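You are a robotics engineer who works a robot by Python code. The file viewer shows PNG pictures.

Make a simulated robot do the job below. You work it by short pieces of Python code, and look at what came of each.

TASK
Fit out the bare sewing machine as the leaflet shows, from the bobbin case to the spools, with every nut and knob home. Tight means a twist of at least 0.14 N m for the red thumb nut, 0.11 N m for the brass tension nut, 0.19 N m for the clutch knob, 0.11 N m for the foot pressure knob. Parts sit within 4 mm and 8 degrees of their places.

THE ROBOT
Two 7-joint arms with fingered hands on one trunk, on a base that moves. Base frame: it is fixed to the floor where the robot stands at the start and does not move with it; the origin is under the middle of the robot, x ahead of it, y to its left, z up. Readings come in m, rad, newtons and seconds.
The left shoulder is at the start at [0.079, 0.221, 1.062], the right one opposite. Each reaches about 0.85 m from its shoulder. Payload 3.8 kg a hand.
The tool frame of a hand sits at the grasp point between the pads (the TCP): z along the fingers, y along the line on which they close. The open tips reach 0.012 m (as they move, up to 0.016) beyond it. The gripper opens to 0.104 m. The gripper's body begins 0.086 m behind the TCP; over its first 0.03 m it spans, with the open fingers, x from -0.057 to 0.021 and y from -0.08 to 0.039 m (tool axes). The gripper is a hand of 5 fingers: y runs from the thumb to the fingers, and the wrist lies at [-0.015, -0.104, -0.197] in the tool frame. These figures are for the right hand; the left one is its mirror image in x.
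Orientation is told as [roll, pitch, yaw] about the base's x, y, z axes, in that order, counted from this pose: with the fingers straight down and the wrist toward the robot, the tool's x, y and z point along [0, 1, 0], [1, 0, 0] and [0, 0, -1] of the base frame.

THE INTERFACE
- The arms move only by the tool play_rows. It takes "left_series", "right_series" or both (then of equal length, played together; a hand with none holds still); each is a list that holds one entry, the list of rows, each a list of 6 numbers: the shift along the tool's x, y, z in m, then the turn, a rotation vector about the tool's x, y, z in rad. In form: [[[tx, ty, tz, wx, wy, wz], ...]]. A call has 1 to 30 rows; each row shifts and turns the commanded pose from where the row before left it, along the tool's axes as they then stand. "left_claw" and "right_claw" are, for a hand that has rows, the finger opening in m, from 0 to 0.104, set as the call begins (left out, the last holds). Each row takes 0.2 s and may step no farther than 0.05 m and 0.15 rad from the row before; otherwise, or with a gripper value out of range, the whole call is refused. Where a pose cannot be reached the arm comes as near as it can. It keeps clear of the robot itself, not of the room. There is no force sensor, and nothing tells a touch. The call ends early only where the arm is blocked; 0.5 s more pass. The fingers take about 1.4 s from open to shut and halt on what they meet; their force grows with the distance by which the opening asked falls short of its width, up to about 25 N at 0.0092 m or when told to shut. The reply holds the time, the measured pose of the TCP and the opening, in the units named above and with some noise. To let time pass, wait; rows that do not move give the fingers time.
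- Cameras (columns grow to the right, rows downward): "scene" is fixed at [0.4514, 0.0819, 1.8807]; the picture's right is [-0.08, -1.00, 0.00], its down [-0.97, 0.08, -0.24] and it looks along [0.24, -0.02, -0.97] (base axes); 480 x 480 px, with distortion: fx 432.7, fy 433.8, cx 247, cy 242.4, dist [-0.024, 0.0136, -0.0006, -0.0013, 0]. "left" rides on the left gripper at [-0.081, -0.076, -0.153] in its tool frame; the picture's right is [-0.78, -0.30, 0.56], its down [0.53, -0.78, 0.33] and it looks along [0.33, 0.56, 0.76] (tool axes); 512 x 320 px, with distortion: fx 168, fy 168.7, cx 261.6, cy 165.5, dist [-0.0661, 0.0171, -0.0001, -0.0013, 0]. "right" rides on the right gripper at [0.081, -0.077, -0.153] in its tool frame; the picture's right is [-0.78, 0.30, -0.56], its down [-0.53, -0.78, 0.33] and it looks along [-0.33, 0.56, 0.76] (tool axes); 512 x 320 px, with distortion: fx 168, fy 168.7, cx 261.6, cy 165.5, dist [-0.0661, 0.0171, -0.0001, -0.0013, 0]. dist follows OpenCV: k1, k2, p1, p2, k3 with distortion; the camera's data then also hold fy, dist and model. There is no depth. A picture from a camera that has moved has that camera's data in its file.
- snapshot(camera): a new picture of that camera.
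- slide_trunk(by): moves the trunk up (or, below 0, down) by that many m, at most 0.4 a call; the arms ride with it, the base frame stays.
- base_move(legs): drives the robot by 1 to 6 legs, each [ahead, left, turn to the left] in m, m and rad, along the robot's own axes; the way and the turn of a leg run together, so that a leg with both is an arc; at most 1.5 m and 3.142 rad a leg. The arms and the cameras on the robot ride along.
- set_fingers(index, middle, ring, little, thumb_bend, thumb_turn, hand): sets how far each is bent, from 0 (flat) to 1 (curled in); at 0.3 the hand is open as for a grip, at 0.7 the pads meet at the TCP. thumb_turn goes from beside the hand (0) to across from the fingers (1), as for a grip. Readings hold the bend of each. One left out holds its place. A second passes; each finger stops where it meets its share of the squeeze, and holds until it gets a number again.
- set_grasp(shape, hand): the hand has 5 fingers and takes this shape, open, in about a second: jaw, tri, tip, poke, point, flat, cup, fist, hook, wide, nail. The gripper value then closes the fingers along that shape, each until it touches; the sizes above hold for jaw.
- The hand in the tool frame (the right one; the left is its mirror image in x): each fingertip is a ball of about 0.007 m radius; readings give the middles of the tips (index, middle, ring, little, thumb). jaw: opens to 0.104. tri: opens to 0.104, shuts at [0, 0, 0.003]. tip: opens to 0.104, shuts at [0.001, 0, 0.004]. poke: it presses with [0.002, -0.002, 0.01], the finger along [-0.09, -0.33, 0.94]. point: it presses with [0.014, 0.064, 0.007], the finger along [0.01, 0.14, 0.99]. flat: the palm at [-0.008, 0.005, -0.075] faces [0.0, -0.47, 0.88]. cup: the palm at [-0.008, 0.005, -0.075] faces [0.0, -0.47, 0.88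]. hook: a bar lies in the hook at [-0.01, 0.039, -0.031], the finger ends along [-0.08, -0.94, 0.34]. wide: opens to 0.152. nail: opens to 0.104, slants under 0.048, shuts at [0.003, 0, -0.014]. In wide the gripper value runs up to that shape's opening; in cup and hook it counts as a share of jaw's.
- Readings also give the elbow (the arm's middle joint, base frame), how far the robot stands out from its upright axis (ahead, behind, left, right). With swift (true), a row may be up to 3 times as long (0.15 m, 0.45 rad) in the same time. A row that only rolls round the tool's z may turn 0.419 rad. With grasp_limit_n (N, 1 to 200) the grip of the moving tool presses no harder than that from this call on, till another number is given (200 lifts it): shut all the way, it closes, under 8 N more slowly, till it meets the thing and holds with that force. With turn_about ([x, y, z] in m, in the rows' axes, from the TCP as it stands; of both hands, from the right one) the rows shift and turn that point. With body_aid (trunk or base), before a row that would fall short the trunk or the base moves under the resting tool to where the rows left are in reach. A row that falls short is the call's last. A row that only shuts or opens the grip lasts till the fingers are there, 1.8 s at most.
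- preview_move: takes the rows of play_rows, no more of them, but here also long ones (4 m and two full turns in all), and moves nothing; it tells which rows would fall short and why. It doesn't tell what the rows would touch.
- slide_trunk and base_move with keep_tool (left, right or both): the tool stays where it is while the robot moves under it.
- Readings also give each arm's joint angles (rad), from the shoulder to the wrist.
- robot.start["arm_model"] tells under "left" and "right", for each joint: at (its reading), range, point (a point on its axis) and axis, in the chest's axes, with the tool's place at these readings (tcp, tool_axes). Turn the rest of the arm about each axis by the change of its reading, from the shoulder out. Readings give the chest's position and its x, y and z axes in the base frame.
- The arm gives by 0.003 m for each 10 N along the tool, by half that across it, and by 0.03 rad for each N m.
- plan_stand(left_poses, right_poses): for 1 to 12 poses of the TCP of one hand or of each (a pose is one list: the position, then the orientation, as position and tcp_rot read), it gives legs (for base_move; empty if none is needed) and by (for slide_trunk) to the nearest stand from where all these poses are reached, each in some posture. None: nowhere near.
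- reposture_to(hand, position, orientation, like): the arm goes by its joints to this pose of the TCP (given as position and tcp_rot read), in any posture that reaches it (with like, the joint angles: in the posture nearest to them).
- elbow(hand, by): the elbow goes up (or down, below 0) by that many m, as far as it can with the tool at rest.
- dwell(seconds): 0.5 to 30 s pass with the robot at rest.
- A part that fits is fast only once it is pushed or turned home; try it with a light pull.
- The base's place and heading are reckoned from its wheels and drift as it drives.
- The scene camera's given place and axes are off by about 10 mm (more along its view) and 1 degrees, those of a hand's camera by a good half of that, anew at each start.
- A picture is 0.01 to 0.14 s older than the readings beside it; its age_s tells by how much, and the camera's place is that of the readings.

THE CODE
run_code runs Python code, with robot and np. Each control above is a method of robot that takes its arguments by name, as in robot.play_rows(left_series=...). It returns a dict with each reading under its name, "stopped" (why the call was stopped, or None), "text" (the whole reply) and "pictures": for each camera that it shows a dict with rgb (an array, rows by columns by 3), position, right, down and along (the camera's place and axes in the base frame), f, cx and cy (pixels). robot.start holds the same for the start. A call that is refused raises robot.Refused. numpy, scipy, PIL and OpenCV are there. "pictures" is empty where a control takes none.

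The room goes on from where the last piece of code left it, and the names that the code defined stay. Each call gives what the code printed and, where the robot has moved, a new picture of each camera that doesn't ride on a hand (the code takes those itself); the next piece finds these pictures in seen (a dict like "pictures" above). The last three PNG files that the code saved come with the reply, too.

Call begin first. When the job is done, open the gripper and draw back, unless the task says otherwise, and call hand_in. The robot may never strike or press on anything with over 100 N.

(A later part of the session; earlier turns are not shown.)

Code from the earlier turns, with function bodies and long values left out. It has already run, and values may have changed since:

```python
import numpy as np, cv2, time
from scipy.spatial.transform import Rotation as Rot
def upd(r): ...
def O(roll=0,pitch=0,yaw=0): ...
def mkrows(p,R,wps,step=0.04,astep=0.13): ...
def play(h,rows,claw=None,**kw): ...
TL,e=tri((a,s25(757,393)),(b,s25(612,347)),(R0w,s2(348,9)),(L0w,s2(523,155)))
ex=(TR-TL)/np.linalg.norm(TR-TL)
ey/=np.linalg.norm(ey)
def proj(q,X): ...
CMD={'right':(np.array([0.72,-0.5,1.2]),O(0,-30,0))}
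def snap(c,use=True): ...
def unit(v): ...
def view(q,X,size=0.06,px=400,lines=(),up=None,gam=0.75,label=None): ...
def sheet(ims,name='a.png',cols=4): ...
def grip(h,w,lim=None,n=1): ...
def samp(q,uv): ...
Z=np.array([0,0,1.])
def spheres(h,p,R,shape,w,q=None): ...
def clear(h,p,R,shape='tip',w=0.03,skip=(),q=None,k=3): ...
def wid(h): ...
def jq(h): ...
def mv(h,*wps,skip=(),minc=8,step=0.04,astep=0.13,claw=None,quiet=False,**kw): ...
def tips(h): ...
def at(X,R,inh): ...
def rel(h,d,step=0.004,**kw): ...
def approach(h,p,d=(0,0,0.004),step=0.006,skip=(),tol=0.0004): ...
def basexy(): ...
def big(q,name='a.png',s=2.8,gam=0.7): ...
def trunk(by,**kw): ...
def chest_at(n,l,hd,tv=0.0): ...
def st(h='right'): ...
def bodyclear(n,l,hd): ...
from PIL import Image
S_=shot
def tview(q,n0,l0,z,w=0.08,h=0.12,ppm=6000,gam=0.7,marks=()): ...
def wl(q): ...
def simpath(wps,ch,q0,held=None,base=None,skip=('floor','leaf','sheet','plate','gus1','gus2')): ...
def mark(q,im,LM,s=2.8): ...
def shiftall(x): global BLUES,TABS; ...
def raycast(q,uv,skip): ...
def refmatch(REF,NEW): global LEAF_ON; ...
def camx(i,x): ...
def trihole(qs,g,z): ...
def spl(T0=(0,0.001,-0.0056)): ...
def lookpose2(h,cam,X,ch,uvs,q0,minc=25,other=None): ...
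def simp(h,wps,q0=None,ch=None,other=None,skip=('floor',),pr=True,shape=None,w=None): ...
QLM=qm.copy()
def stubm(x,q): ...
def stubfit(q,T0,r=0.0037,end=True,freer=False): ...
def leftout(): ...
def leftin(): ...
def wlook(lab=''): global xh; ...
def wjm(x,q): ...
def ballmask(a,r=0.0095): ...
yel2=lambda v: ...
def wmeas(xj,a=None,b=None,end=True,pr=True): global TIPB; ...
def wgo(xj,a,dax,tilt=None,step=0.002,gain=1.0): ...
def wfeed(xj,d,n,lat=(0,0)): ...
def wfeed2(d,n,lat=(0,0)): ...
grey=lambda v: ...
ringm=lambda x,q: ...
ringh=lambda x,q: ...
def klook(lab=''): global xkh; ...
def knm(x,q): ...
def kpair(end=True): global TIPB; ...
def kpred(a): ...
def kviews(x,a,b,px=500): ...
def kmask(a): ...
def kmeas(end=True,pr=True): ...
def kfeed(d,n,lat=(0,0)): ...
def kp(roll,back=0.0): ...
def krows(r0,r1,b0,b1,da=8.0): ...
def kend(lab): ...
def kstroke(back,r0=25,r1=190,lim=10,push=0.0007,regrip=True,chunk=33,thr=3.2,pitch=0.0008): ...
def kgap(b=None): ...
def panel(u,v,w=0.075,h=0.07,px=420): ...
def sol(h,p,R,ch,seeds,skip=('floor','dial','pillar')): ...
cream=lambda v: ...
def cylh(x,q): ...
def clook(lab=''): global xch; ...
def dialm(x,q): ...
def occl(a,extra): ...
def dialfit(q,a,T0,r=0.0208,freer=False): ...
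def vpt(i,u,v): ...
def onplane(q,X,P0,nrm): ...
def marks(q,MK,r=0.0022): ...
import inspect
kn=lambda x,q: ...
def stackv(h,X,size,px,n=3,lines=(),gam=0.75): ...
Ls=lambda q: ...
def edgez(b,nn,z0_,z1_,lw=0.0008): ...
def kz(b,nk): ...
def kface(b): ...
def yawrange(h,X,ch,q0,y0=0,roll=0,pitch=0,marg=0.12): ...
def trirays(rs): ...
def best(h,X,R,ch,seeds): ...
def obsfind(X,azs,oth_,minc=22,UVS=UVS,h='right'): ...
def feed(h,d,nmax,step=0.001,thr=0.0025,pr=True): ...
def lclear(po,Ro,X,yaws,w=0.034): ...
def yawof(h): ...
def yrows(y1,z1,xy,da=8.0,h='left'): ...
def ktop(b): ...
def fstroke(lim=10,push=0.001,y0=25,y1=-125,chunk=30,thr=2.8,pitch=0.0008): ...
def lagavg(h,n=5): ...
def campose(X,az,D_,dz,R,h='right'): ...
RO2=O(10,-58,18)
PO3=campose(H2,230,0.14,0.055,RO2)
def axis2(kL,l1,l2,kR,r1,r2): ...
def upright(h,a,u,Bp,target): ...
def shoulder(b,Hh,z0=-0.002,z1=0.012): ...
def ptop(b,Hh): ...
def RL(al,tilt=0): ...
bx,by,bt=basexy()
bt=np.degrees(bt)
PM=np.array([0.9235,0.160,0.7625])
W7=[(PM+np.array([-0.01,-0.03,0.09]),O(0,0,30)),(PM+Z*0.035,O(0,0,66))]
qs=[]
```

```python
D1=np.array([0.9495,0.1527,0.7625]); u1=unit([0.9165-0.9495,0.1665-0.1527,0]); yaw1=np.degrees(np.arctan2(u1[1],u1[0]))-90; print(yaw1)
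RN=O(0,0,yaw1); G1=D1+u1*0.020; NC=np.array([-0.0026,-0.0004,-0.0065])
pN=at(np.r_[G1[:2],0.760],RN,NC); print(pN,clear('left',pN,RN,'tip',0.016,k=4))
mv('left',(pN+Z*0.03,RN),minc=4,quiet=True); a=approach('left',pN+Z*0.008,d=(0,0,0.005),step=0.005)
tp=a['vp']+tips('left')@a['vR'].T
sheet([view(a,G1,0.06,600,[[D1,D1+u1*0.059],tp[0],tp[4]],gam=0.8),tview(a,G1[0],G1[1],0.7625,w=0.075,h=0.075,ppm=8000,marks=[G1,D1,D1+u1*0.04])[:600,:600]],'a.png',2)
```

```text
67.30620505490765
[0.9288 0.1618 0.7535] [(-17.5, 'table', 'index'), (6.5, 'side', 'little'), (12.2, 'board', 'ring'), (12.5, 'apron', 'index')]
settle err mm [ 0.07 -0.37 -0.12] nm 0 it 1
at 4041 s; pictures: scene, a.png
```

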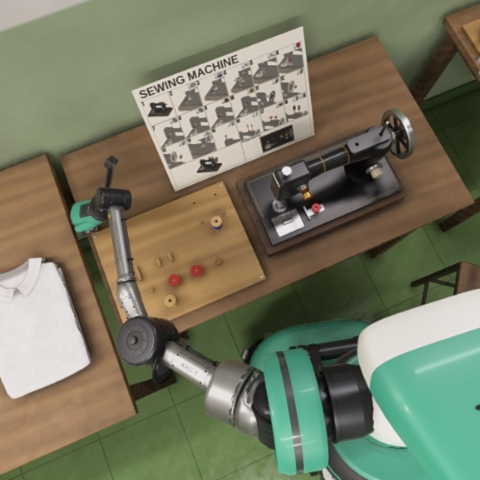

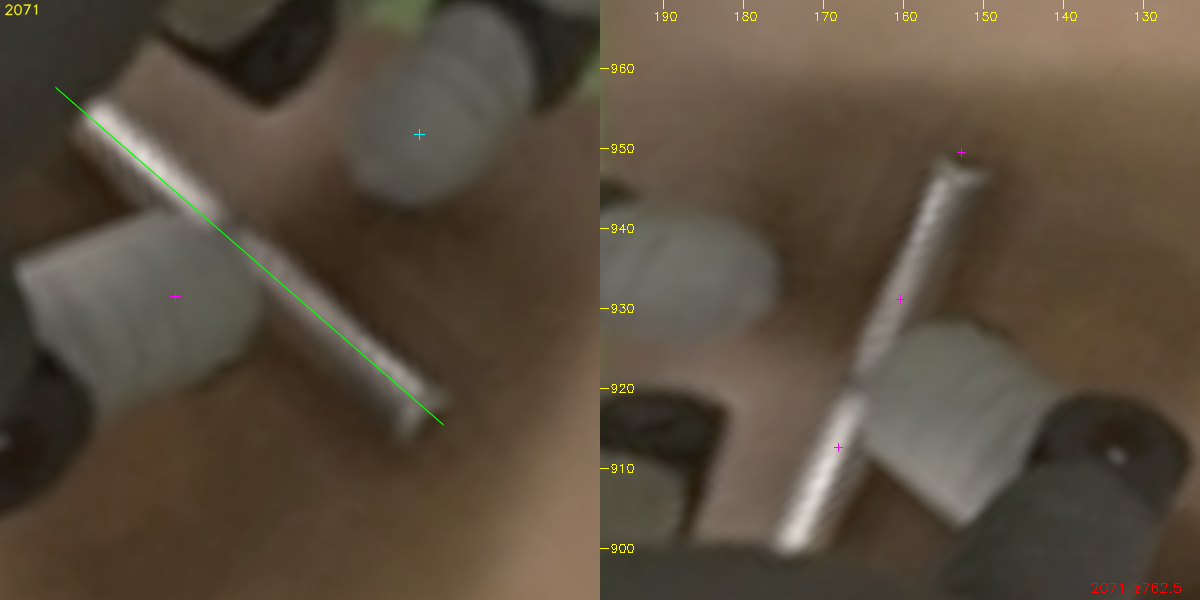

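```python
P0=pN.copy(); off0=a['vp']-CMD['left'][0]; print('off0',off0*1e3)
rel('left',-Z*0.005,step=0.0025); a=snap('left'); off0=a['vp']-CMD['left'][0]; print(((a['vp']-P0)*1e3).round(1),off0*1e3)
a=feed('left',-Z,8,step=0.001,thr=max(off0[2],0)+0.0018); print(tips('left')[[0,4]].round(4))
ims=[view(a,G1,0.06,500,[[D1,D1+u1*0.059]],gam=0.8)]
grip('left',0.0,5); a=snap('left'); print(wid('left'),tips('left')[[0,4]].round(4),((a['vp']-P0)*1e3).round(1)); ims.append(view(a,G1,0.06,500,[[D1,D1+u1*0.059]],gam=0.8))
rel('left',Z*0.008,step=0.004); a=snap('left'); print(wid('left'),tips('left')[[0,4]].round(4),((a['vp']-P0)*1e3).round(1)); ims.append(view(a,G1+Z*0.005,0.06,500,[[D1,D1+u1*0.059]],gam=0.8))
sheet(ims,'a.png',3)
```

```text
off0 [ 0.3208  0.2062 -1.4552]
[-1.2  0.4  3.4] [-0.7812  0.1963 -1.1564]
0 [-0.6  0.   2. ] [-0.2 -0.1 -1.6] 16.3
1 [ 0.1 -0.3  0.7] [ 0.5 -0.5 -1.9] 16.3
2 [0.3 0.2 0.7] [ 0.7  0.  -0.9] 16.3
3 [0.5 0.3 0.2] [ 0.9  0.1 -0.4] 16.4
4 [ 0.4  0.3 -0.3] [0.8 0.1 0.1] 16.4
5 [ 0.   1.  -1.3] [0.4 0.9 0.1] 16.7
6 [ 0.1  0.8 -1.8] [0.5 0.7 0.6] 17.1
7 [-0.2  0.3 -1.9] [0.2 0.2 1.5] 16.3
[[-0.0031  0.0149 -0.0141]
 [-0.0021 -0.0157 -0.015 ]]
0.0081 [[-0.0041  0.0086 -0.014 ]
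 [-0.0016 -0.011  -0.0146]] [ 0.2  0.7 -2.2]
0.0025 [[-0.0035  0.0056 -0.0139]
 [-0.002  -0.0109 -0.0158]] [0.3 0.6 3.4]
at 4047 s; pictures: scene, a.png
```

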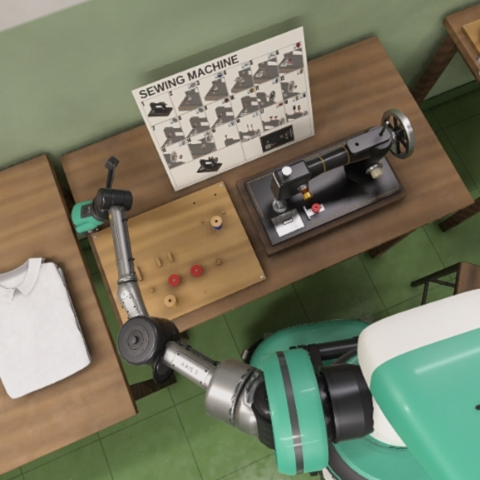

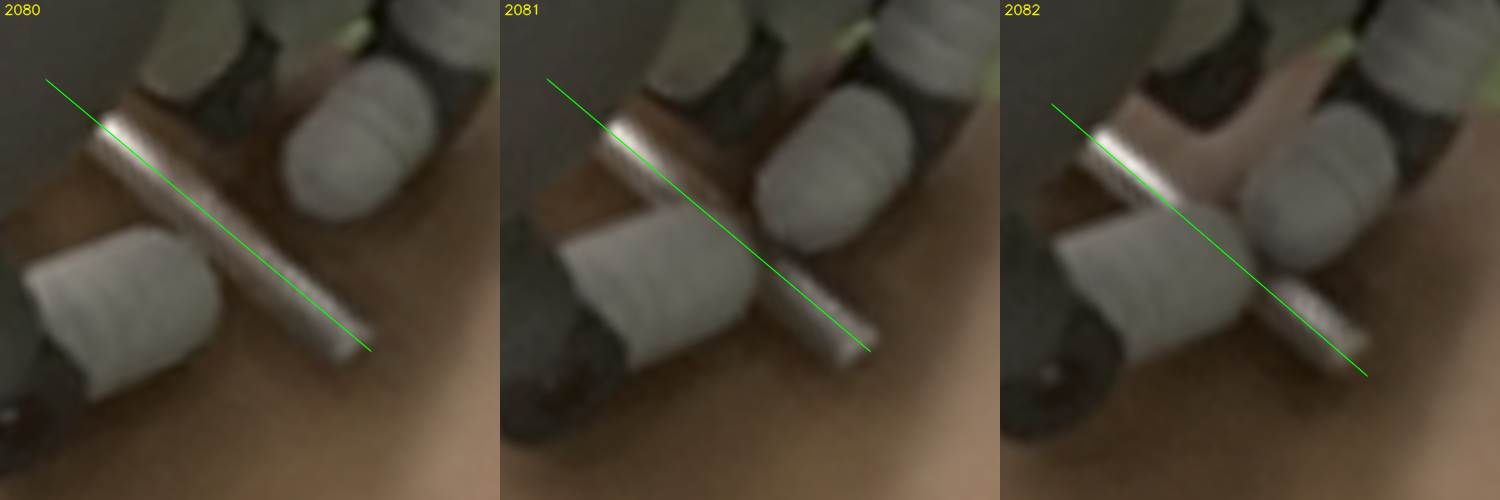

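```python
grip('left',0.0,5,2); rel('left',Z*0.012,step=0.004); a=snap('left'); print(wid('left'),tips('left')[[0,4]].round(4),((a['vp']-P0)*1e3).round(1))
Gh=a['vp']+a['vR']@np.array([-0.0026,-0.0015,-0.0075]); uh=a['vR'][:,0]
ims=[view(a,Gh,0.07,600,[[Gh-uh*0.02,Gh+uh*0.039]],gam=0.7)]
rel('left',np.array([0.005,-0.05,0.0]),step=0.005); a=snap('left'); Gh=a['vp']+a['vR']@np.array([-0.0026,-0.0015,-0.0075]); ims.append(view(a,Gh,0.07,600,[[Gh-uh*0.02,Gh+uh*0.039]],gam=0.7))
sheet(ims,'a.png',2); print(wid('left'),tips('left')[[0,4]].round(4))
```

```text
0.0017 [[-0.0051  0.0049 -0.0143]
 [-0.002  -0.0109 -0.0158]] [-0.2  0.  14.9]
0.0004 [[-0.0049  0.0045 -0.0136]
 [-0.0035 -0.0106 -0.0143]]
at 4051 s; pictures: scene, a.png
```

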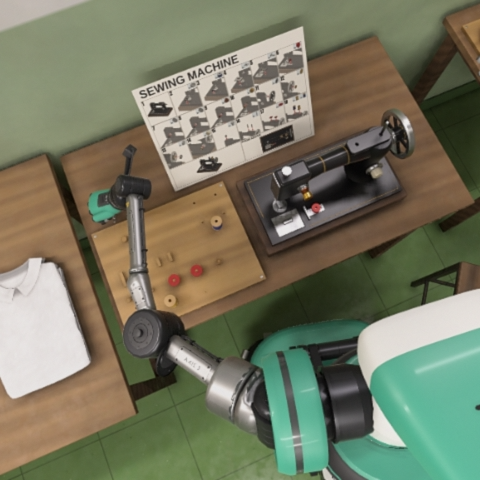

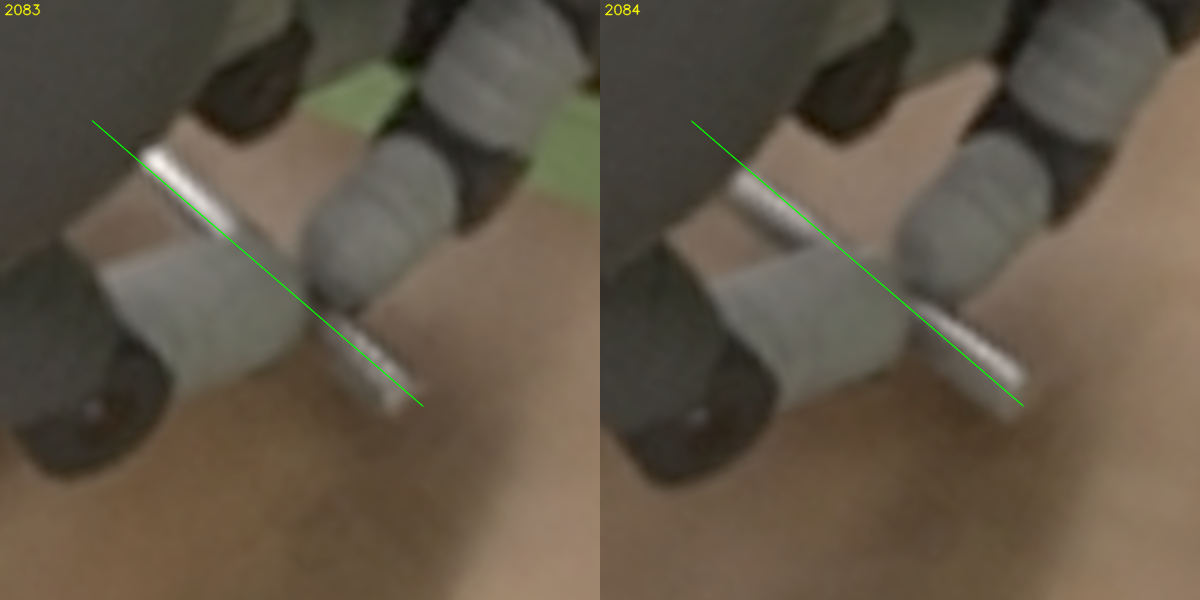

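```python
RN2=O(0,0,90); NCp=np.array([-0.0035,-0.002,-0.0065])
def edge_n(q,l,z=0.774):
    ns=np.arange(0.880,0.905,0.0001); v=np.mean([samp(q,proj(q,np.array([[n_,l+d,z] for n_ in ns]))).astype(float).mean(1) for d in (-0.002,0,0.002)],0); g=v[:-10]-v[10:]; i=g.argmax(); return round(float(ns[5:-5][i]),4)
print([edge_n(S_(i),0.125) for i in (2065,2066,2067)])
NE=np.mean([edge_n(S_(i),0.125) for i in (2065,2066,2067)])
pE=at([NE-0.001,0.075,0.774],RN2,NCp); rel('left',Z*0.012,step=0.003)
mv('left',(pE+Z*0.012,RN2),minc=-20,step=0.005,astep=0.04,quiet=True); a=snap('left'); print(wid('left'),(a['vp']-pE)*1e3,a['nm'],edge_n(a,0.03))
Gh=a['vp']+a['vR']@np.array([-0.0026,-0.0015,-0.0075]); uh=a['vR'][:,0]
sheet([view(a,Gh,0.07,600,[[Gh-uh*0.02,Gh+uh*0.039]],gam=0.7),tview(a,0.885,0.075,Gh[2],w=0.075,h=0.075,ppm=8000,marks=[Gh])[:600,:600]],'a.png',2)
```

```text
[0.8918, 0.8912, 0.8916]
0.001 [ 0.7052 -0.5694 10.4771] 0 0.8907
at 4055 s; pictures: scene, a.png
```

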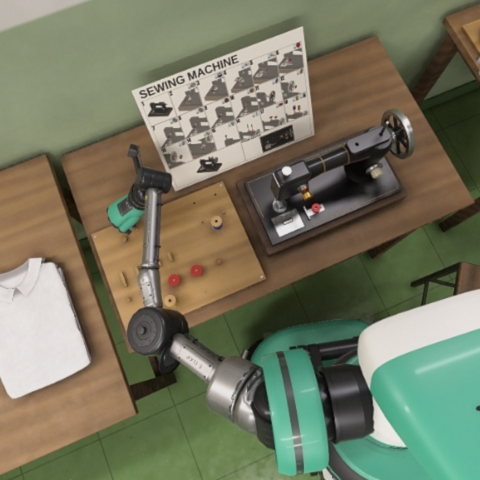

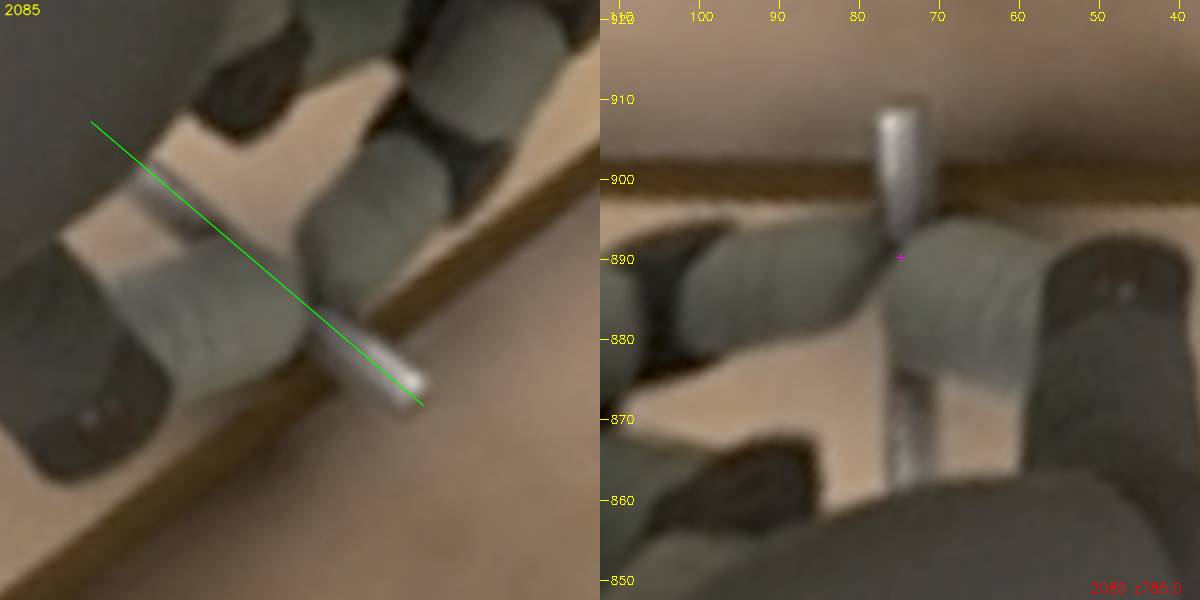

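```python
P0=pE.copy(); rel('left',-Z*0.006,step=0.002); a=snap('left'); off0=a['vp']-CMD['left'][0]; print(((a['vp']-P0)*1e3).round(1),off0*1e3)
for i in range(9):
    rel('left',-Z*0.001,step=0.001); a=snap('left'); off=a['vp']-CMD['left'][0]; print(i,((a['vp']-P0)*1e3).round(1),(off*1e3).round(1),round(wid('left')*1e3,1))
    if off[2]>off0[2]+0.0014 and a['vp'][2]-P0[2]<0.002 or a['vp'][2]-P0[2]<-0.0008: break
tv_=lambda q:tview(q,0.885,0.075,0.7765,w=0.075,h=0.075,ppm=6000)[:450,:450]
ims=[tv_(a)]
grip('left',0.012,5,3); a=snap('left'); ims.append(tv_(a)); print(wid('left'))
upd(robot.dwell(seconds=1.0)); rel('left',Z*0.016,step=0.003); a=snap('left'); ims.append(tv_(a)); sheet(ims,'a.png',3)
```

```text
[0.3 0.5 4.1] [ 0.3048  0.4994 -1.8862]
0 [0.3 0.6 3.8] [ 0.3  0.6 -1.2] 1.0
1 [0.4 0.2 2.4] [ 0.4  0.2 -1.6] 1.0
2 [0.5 0.2 1.7] [ 0.5  0.2 -1.3] 1.0
3 [0.7 0.3 0.5] [ 0.7  0.3 -1.5] 1.0
4 [0.7 0.3 0. ] [ 0.7  0.3 -1. ] 1.1
5 [ 0.4  0.4 -0.8] [ 0.4  0.4 -0.8] 1.5
6 [ 0.4  0.4 -1.2] [ 0.4  0.4 -0.2] 1.6
0.0122
at 4064 s; pictures: scene, a.png
```

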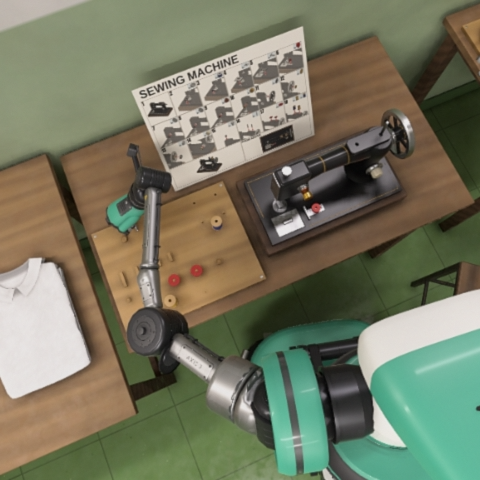

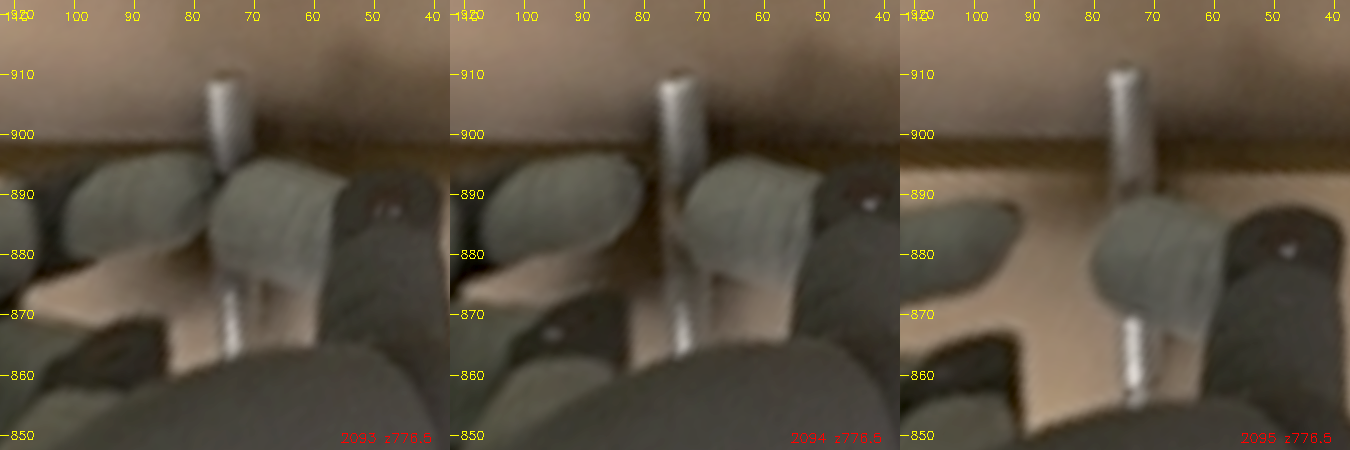

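```python
rel('left',Z*0.03,step=0.006)
upd(robot.set_grasp(shape='tip',hand='left')); grip('left',0.016,200,2); print(tips('left')[[0,4]].round(4),wid('left'))
G1=np.array([0.9030,0.0738,0.7768]); TIPC=np.array([-0.0005,-0.0010,0.0035])
p_=at(G1,RN2,TIPC); rel('left',p_+Z*0.018-CMD['left'][0],step=0.006); a=snap('left'); ims=[tview(a,0.89,0.075,0.7768,w=0.075,h=0.075,ppm=7000,marks=[G1])[:525,:525]]
a=approach('left',p_,d=(0,0,0.005),step=0.004); tp=a['vp']+tips('left')@a['vR'].T; print(tp[[0,4]].round(4))
ims.append(tview(a,0.89,0.075,0.7768,w=0.075,h=0.075,ppm=7000,marks=[G1,tp[0],tp[4]])[:525,:525]); sheet(ims,'a.png',2)
```

```text
[[-0.0018  0.0135  0.0029]
 [-0.0003 -0.0152  0.0033]] 0.0181
settle err mm [ 0.04 -0.39 -0.2 ] nm 0 it 1
[[0.904  0.0898 0.7772]
 [0.9027 0.06   0.7772]]
at 4072 s; pictures: scene, a.png
```

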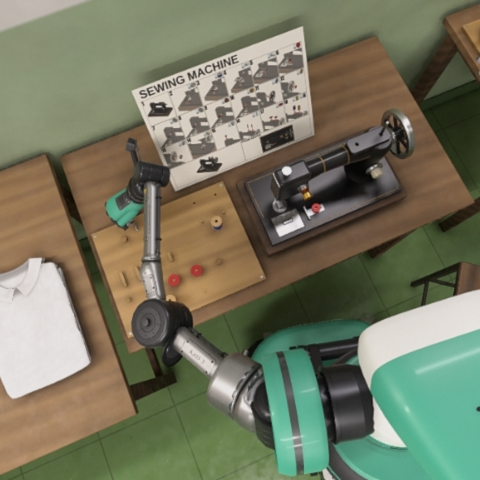

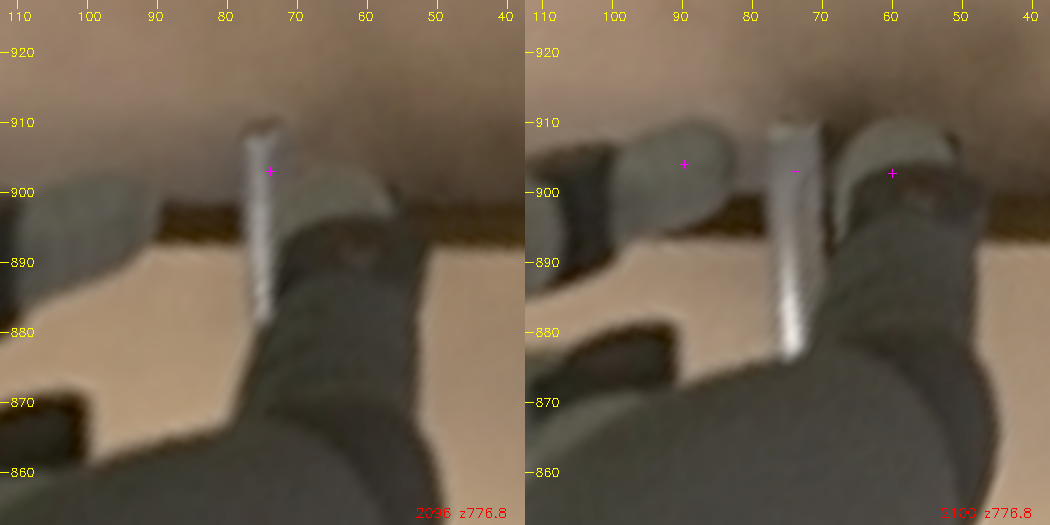

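```python
grip('left',0.0,5); grip('left',0.0,5,2); a=snap('left'); print(wid('left'),tips('left')[[0,4]].round(4))
Gc=lambda a:a['vp']+a['vR']@TIPC
ims=[view(a,Gc(a),0.09,400,gam=0.7)]; p0=CMD['left'][0].copy(); L_=0.051
def arcp(th): r=L_+0.003*th/90; return p0+np.array([r*np.cos(np.radians(th))-L_,0,r*np.sin(np.radians(th))])
for t0_,t1_ in ((0,25),(25,55),(55,80)):
    wps=[(arcp(t),RN2) for t in np.linspace(t0_,t1_,11)[1:]]; play('left',mkrows(*CMD['left'],wps,0.04)); CMD['left']=wps[-1]
    a=snap('left'); print(t1_,wid('left'),tips('left')[[0,4]].round(4).tolist()); ims.append(view(a,Gc(a),0.09,400,gam=0.7))
    if t1_==25: break
sheet(ims,'a.png',len(ims))
```

```text
0.0034 [[-0.0005  0.0089  0.0039]
 [-0.0005 -0.0086  0.0024]]
25 0.0034 [[-0.0005, 0.0089, 0.0039], [-0.0005, -0.0086, 0.0024]]
at 4076 s; pictures: scene, a.png
```

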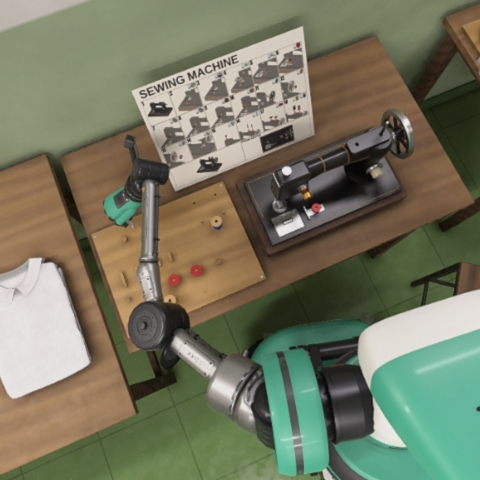

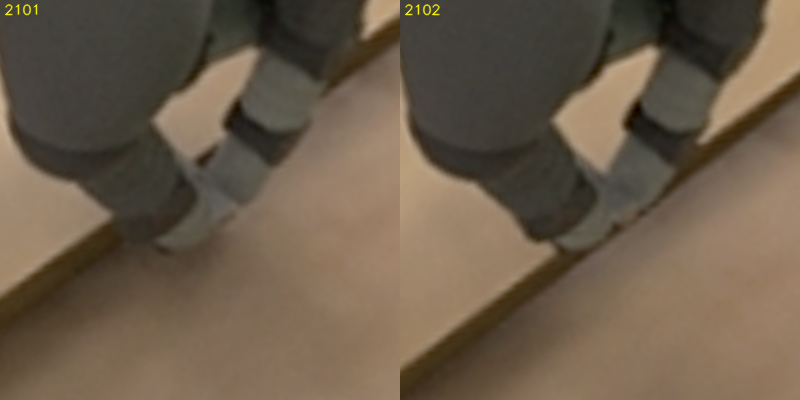

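```python
ims=[]
for t0_,t1_ in ((25,55),(55,80)):
    wps=[(arcp(t),RN2) for t in np.linspace(t0_,t1_,11)[1:]]; play('left',mkrows(*CMD['left'],wps,0.04)); CMD['left']=wps[-1]
    a=snap('left'); print(t1_,wid('left'),tips('left')[[0,4]].round(4).tolist()); ims.append(view(a,Gc(a),0.10,500,gam=0.7))
rel('left',Z*0.008,step=0.001); a=snap('left'); print(wid('left'),tips('left')[[0,4]].round(4).tolist()); ims.append(view(a,Gc(a),0.10,500,[[Gc(a),Gc(a)-Z*0.051]],gam=0.7))
sheet(ims,'a.png',len(ims))
```

```text
55 0.0055 [[-0.0005, 0.0089, 0.0039], [-0.001, -0.0084, 0.0031]]
80 0.0055 [[-0.0005, 0.0089, 0.0039], [-0.001, -0.0084, 0.0031]]
0.0055 [[-0.0012, 0.0087, 0.0033], [0.0004, -0.0086, 0.0031]]
at 4083 s; pictures: scene, a.png
```

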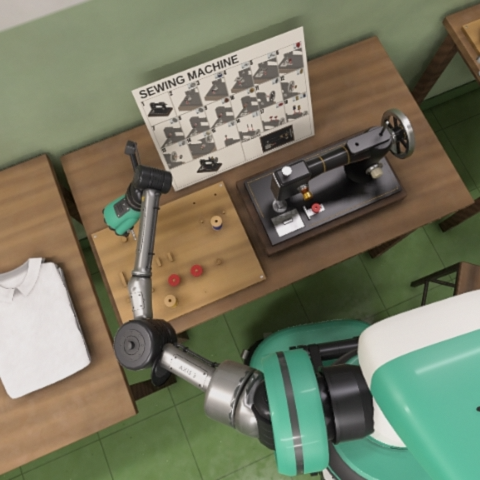

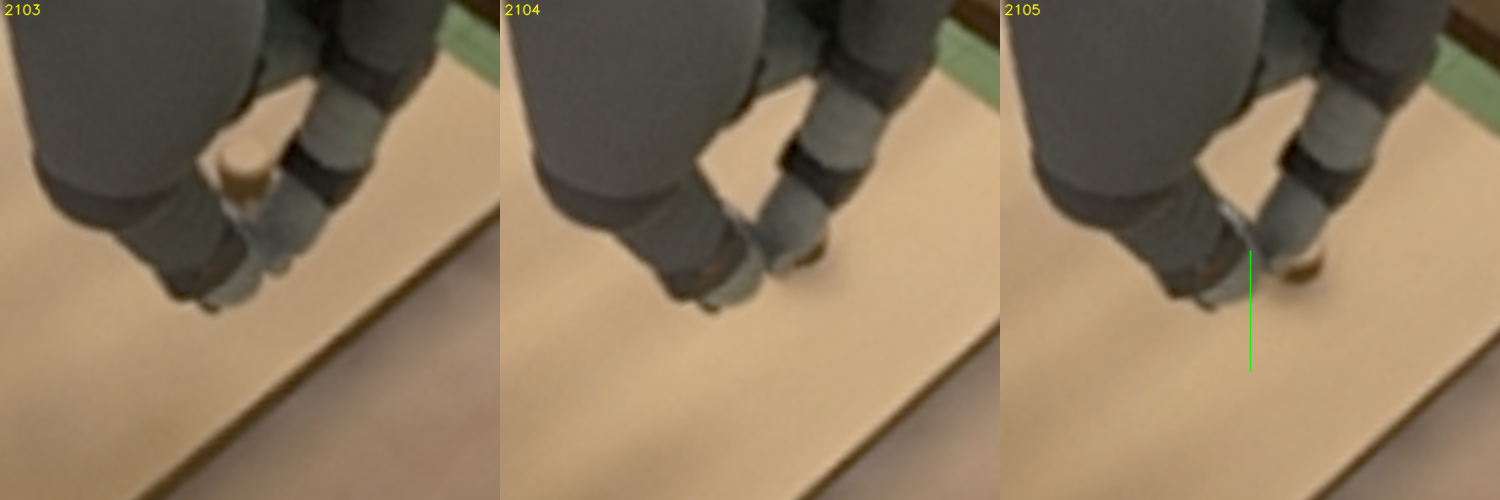

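```python
def pinl(q,th):
    G=Gc(q); d=q['vR']@np.array([np.cos(np.radians(th)),0,np.sin(np.radians(th))]); return [G-d*0.008,G+d*0.051]
a=snap('left'); s_=snap('scene')
sheet([view(q,Gc(q),0.06,540,gam=0.6) for q in (S_(2101),S_(2103),a)]+[view(q,Gc(q),0.06,540,[pinl(q,t) for t in (0,20,40,60)],gam=0.6) for q in (S_(2101),S_(2103),a)],'a.png',3)
Image.fromarray(s_['rgb'][170:290,70:190]).resize((840,840),Image.BICUBIC).save('b.png'); print(wid('left'))
```

```text
0.0055
at 4083 s; pictures: a.png, b.png
```

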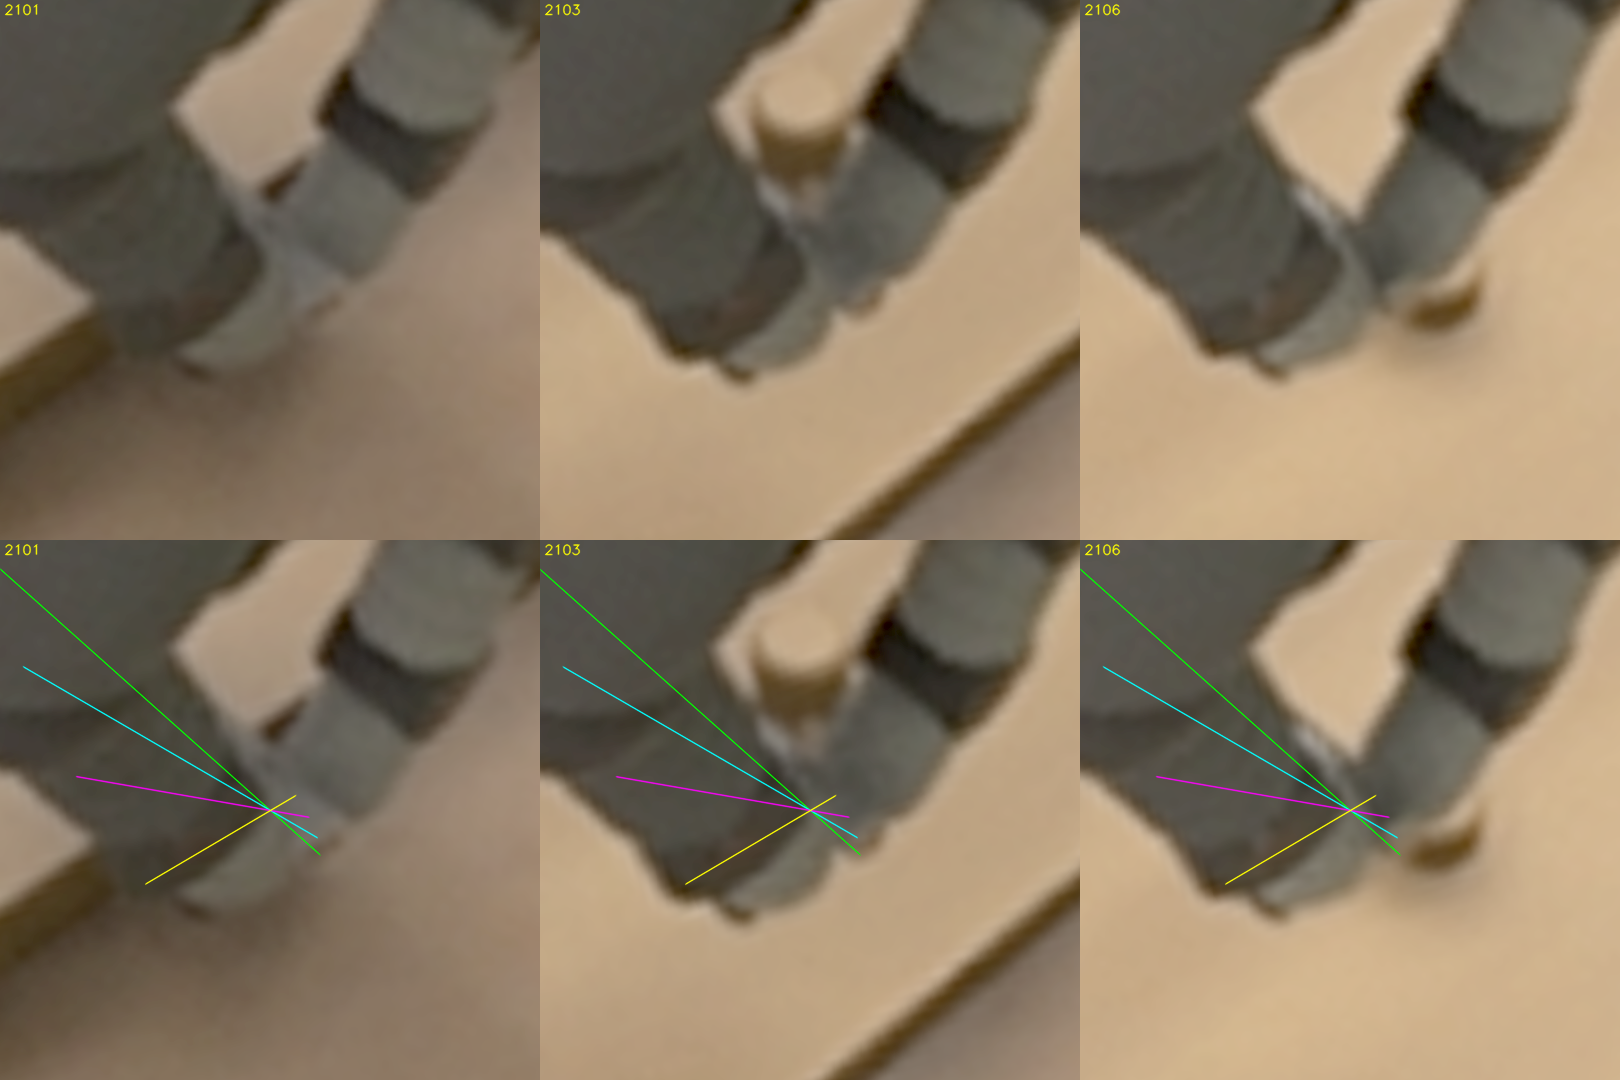

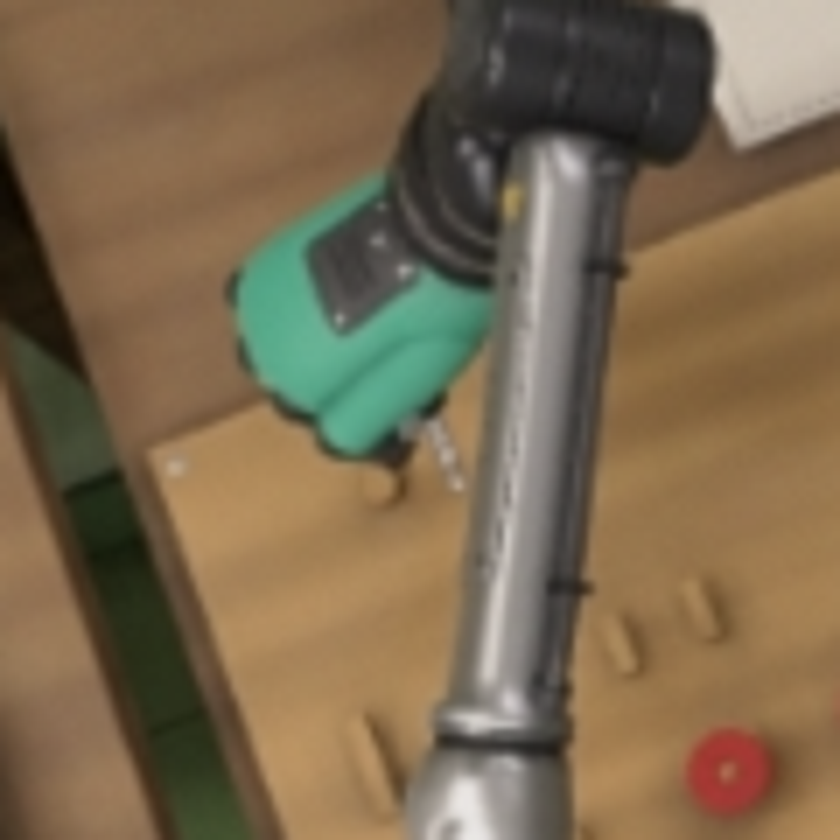

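```python
rel('left',np.array([0,0,0.803])-np.array([0,0,Gc(a)[2]]),step=0.003); ims=[]; sc=[]
for lim in (2.5,1.5):
    grip('left',0.0,lim,5); upd(robot.dwell(seconds=1.0)); a=snap('left'); s_=snap('scene'); print(lim,wid('left'),tips('left')[[0,4]].round(4).tolist())
    ims.append(view(a,Gc(a),0.06,480,[pinl(a,t) for t in (0,20,40)],gam=0.6)); sc.append(np.array(Image.fromarray(s_['rgb'][205:265,100:160]).resize((480,480),Image.BICUBIC)))
sheet(ims+sc,'a.png',2)
```

```text
2.5 0.0037 [[-0.0004, 0.0089, 0.0036], [0.0008, -0.0076, 0.0031]]
1.5 0.0049 [[-0.001, 0.0101, 0.0038], [-0.001, -0.009, 0.0033]]
at 4090 s; pictures: scene, a.png
```

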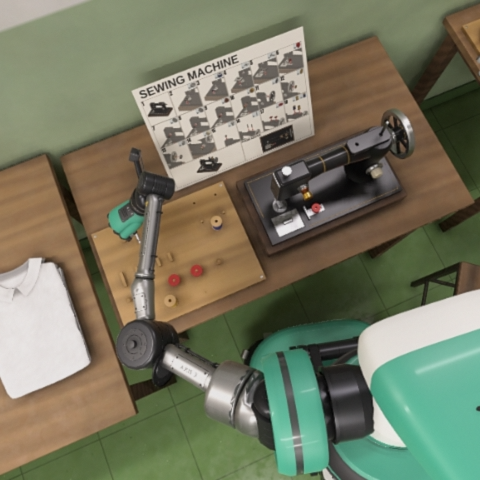

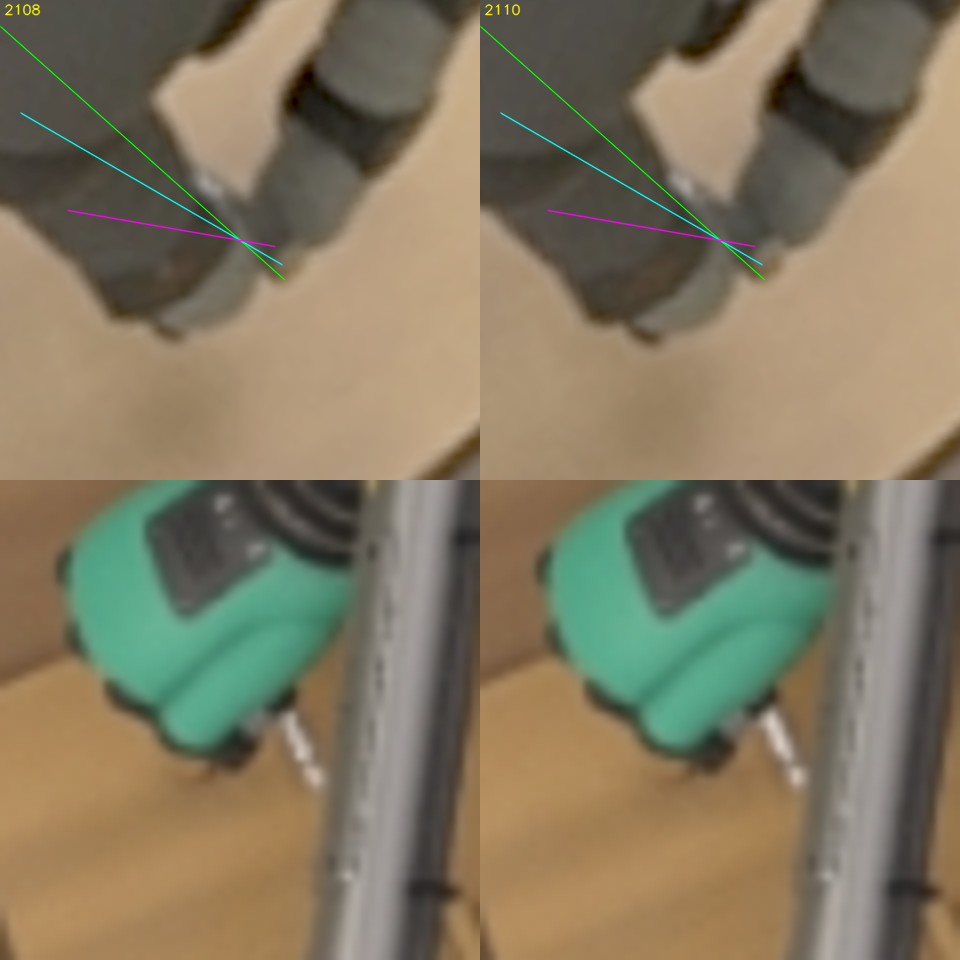

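```python
grip('left',0.0,3,3)
TT=np.array([0.8965,0.074,0.768])
def pv(th,be,dn=0.0):
    R=Rot.from_rotvec([0,-np.radians(be),0]).as_matrix()@RN2; G=TT+np.array([dn,0,0])+0.051*np.array([np.cos(np.radians(th)),0,np.sin(np.radians(th))]); return at(G,R,TIPC),R
p_,R_=pv(53,50,0.004); pc=CMD['left'][0]
W8=[(pc+Z*0.03,RN2),(np.r_[p_[:2],pc[2]+0.04],RN2),(p_+Z*0.03,R_),(p_,R_)]
q_,W_,E_=simp('left',W8+[pv(70,25),pv(92,0)])
assert E_<1e-3 and W_[0]>5
mv('left',*W8[:3],minc=5,step=0.005,astep=0.05,quiet=True); a=snap('left'); print(wid('left'),(a['vp']-CMD['left'][0])*1e3); ims=[view(a,Gc(a),0.08,480,[pinl(a,t) for t in (0,20,40)],gam=0.6)]
a=approach('left',p_,d=(0,0,0.004),step=0.004); s_=snap('scene'); ims.append(view(a,Gc(a),0.08,480,[pinl(a,t) for t in (0,20,40)],gam=0.6)); print(wid('left'))
ims.append(np.array(Image.fromarray(s_['rgb'][175:255,90:170]).resize((480,480),Image.BICUBIC))); sheet(ims,'a.png',3)
```

```text
[0.86  0.075 0.838] [ 0.  0. 90.] e 0.0000 dq 0.06 [ 1.11  1.02 -0.83  1.41  0.62 -1.96  1.94] elb [0.55 0.11 1.01] (33, 'wpeg') chest 248 other 999
[0.928 0.075 0.848] [ 0.  0. 90.] e 0.0000 dq 0.13 [ 1.33  0.79 -0.91  0.96  0.49 -1.84  1.77] elb [0.59 0.05 1.03] (33, 'leaf') chest 220 other 999
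[0.928 0.075 0.841] [-50.  -0.  90.] e 0.0000 dq 0.12 [ 0.8   1.2  -0.82  1.71  0.2  -1.4   2.73] elb [0.5  0.15 1.01] (34, 'board') chest 228 other 999
[0.928 0.075 0.811] [-50.  -0.  90.] e 0.0000 dq 0.03 [ 0.77  1.16 -0.85  1.66  0.15 -1.36  2.77] elb [0.5  0.15 1.  ] (4, 'board') chest 267 other 999
[0.912 0.075 0.819] [-25.   0.  90.] e 0.0000 dq 0.09 [ 0.96  1.08 -0.82  1.53  0.47 -1.61  2.29] elb [0.53 0.13 1.  ] (8, 'board') chest 260 other 999
[0.894 0.075 0.822] [ 0.  0. 90.] e 0.0000 dq 0.07 [ 1.19  0.9  -0.88  1.19  0.56 -1.88  1.88] elb [0.57 0.08 1.01] (29, 'board') chest 235 other 999
Traceback (most recent call last):
  File "code860", line 9, in <module>
    assert E_<1e-3 and W_[0]>5
           ^^^^^^^^^^^^^^^^^^^
AssertionError
at 4091 s; pictures: scene
```

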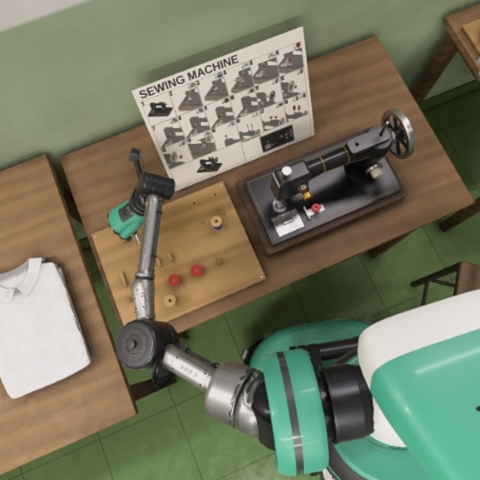

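```python
X,a_,N=spheres('left',np.zeros(3),np.eye(3),'tip',0.004,jq('left')); print([(n_,(x*1e3).round().tolist(),round(r*1e3)) for x,r,n_ in zip(X,a_,N) if n_ in('ring','little')])
p_,R_=pv(47,43,0.003); print(clear('left',p_,R_,'tip',0.004,k=3))
W8=[(pc+Z*0.03,RN2),(np.r_[p_[:2],pc[2]+0.04],RN2),(p_+Z*0.03,R_),(p_,R_)]
mv('left',*W8[:3],minc=5,step=0.005,astep=0.05,quiet=True); a=snap('left'); print(wid('left'),(a['vp']-CMD['left'][0])*1e3); print(tips('left').round(3))
s_=snap('scene'); sheet([view(a,Gc(a),0.08,480,[pinl(a,t) for t in (0,20,40)],gam=0.6),np.array(Image.fromarray(s_['rgb'][175:255,90:170]).resize((480,480),Image.BICUBIC))],'a.png',2); big(a,'b.png')
```

```text
[('ring', [27.0, 28.0, -82.0], 9), ('ring', [27.0, 28.0, -77.0], 9), ('ring', [27.0, 28.0, -72.0], 9), ('ring', [27.0, 28.0, -66.0], 9), ('ring', [27.0, 28.0, -61.0], 9), ('ring', [27.0, 29.0, -56.0], 9), ('ring', [27.0, 29.0, -50.0], 9), ('ring', [27.0, 29.0, -45.0], 9), ('ring', [27.0, 29.0, -40.0], 9), ('ring', [27.0, 24.0, -39.0], 9), ('ring', [27.0, 18.0, -39.0], 9), ('ring', [27.0, 13.0, -38.0], 8), ('ring', [27.0, 7.0, -38.0], 8), ('ring', [27.0, 2.0, -37.0], 8), ('ring', [27.0, 0.0, -41.0], 8), ('ring', [27.0, -2.0, -46.0], 8), ('ring', [27.0, -4.0, -50.0], 7), ('ring', [27.0, -6.0, -54.0], 7), ('little', [44.0, 28.0, -85.0], 9), ('little', [44.0, 28.0, -79.0], 9), ('little', [44.0, 28.0, -74.0], 9), ('little', [44.0, 28.0, -68.0], 9), ('little', [44.0, 29.0, -63.0], 9), ('little', [44.0, 29.0, -57.0], 9), ('little', [44.0, 29.0, -52.0], 9), ('little', [44.0, 29.0, -46.0], 9), ('little', [44.0, 24.0, -45.0], 9), ('little', [44.0, 18.0, -45.0], 9), ('little', [44.0, 13.0, -44.0], 8), ('little', [44.0, 7.0, -44.0], 8), ('little', [44.0, 2.0, -43.0], 8), ('little', [44.0, 0.0, -47.0], 8),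 ('little', [44.0, -2.0, -52.0], 8), ('little', [44.0, -4.0, -56.0], 7), ('little', [44.0, -6.0, -60.0], 7)]
[(17.1, 'wpeg', 'little'), (27.0, 'board', 'little'), (37.5, 'table', 'thumb')]
0.004 [ 0.1713 -0.2461 -1.1879]
[[-0.001  0.009  0.004]
 [ 0.008 -0.003 -0.052]
 [ 0.025 -0.007 -0.06 ]
 [ 0.038 -0.007 -0.066]
 [-0.001 -0.008  0.004]]
at 4099 s; pictures: scene, a.png, b.png
```

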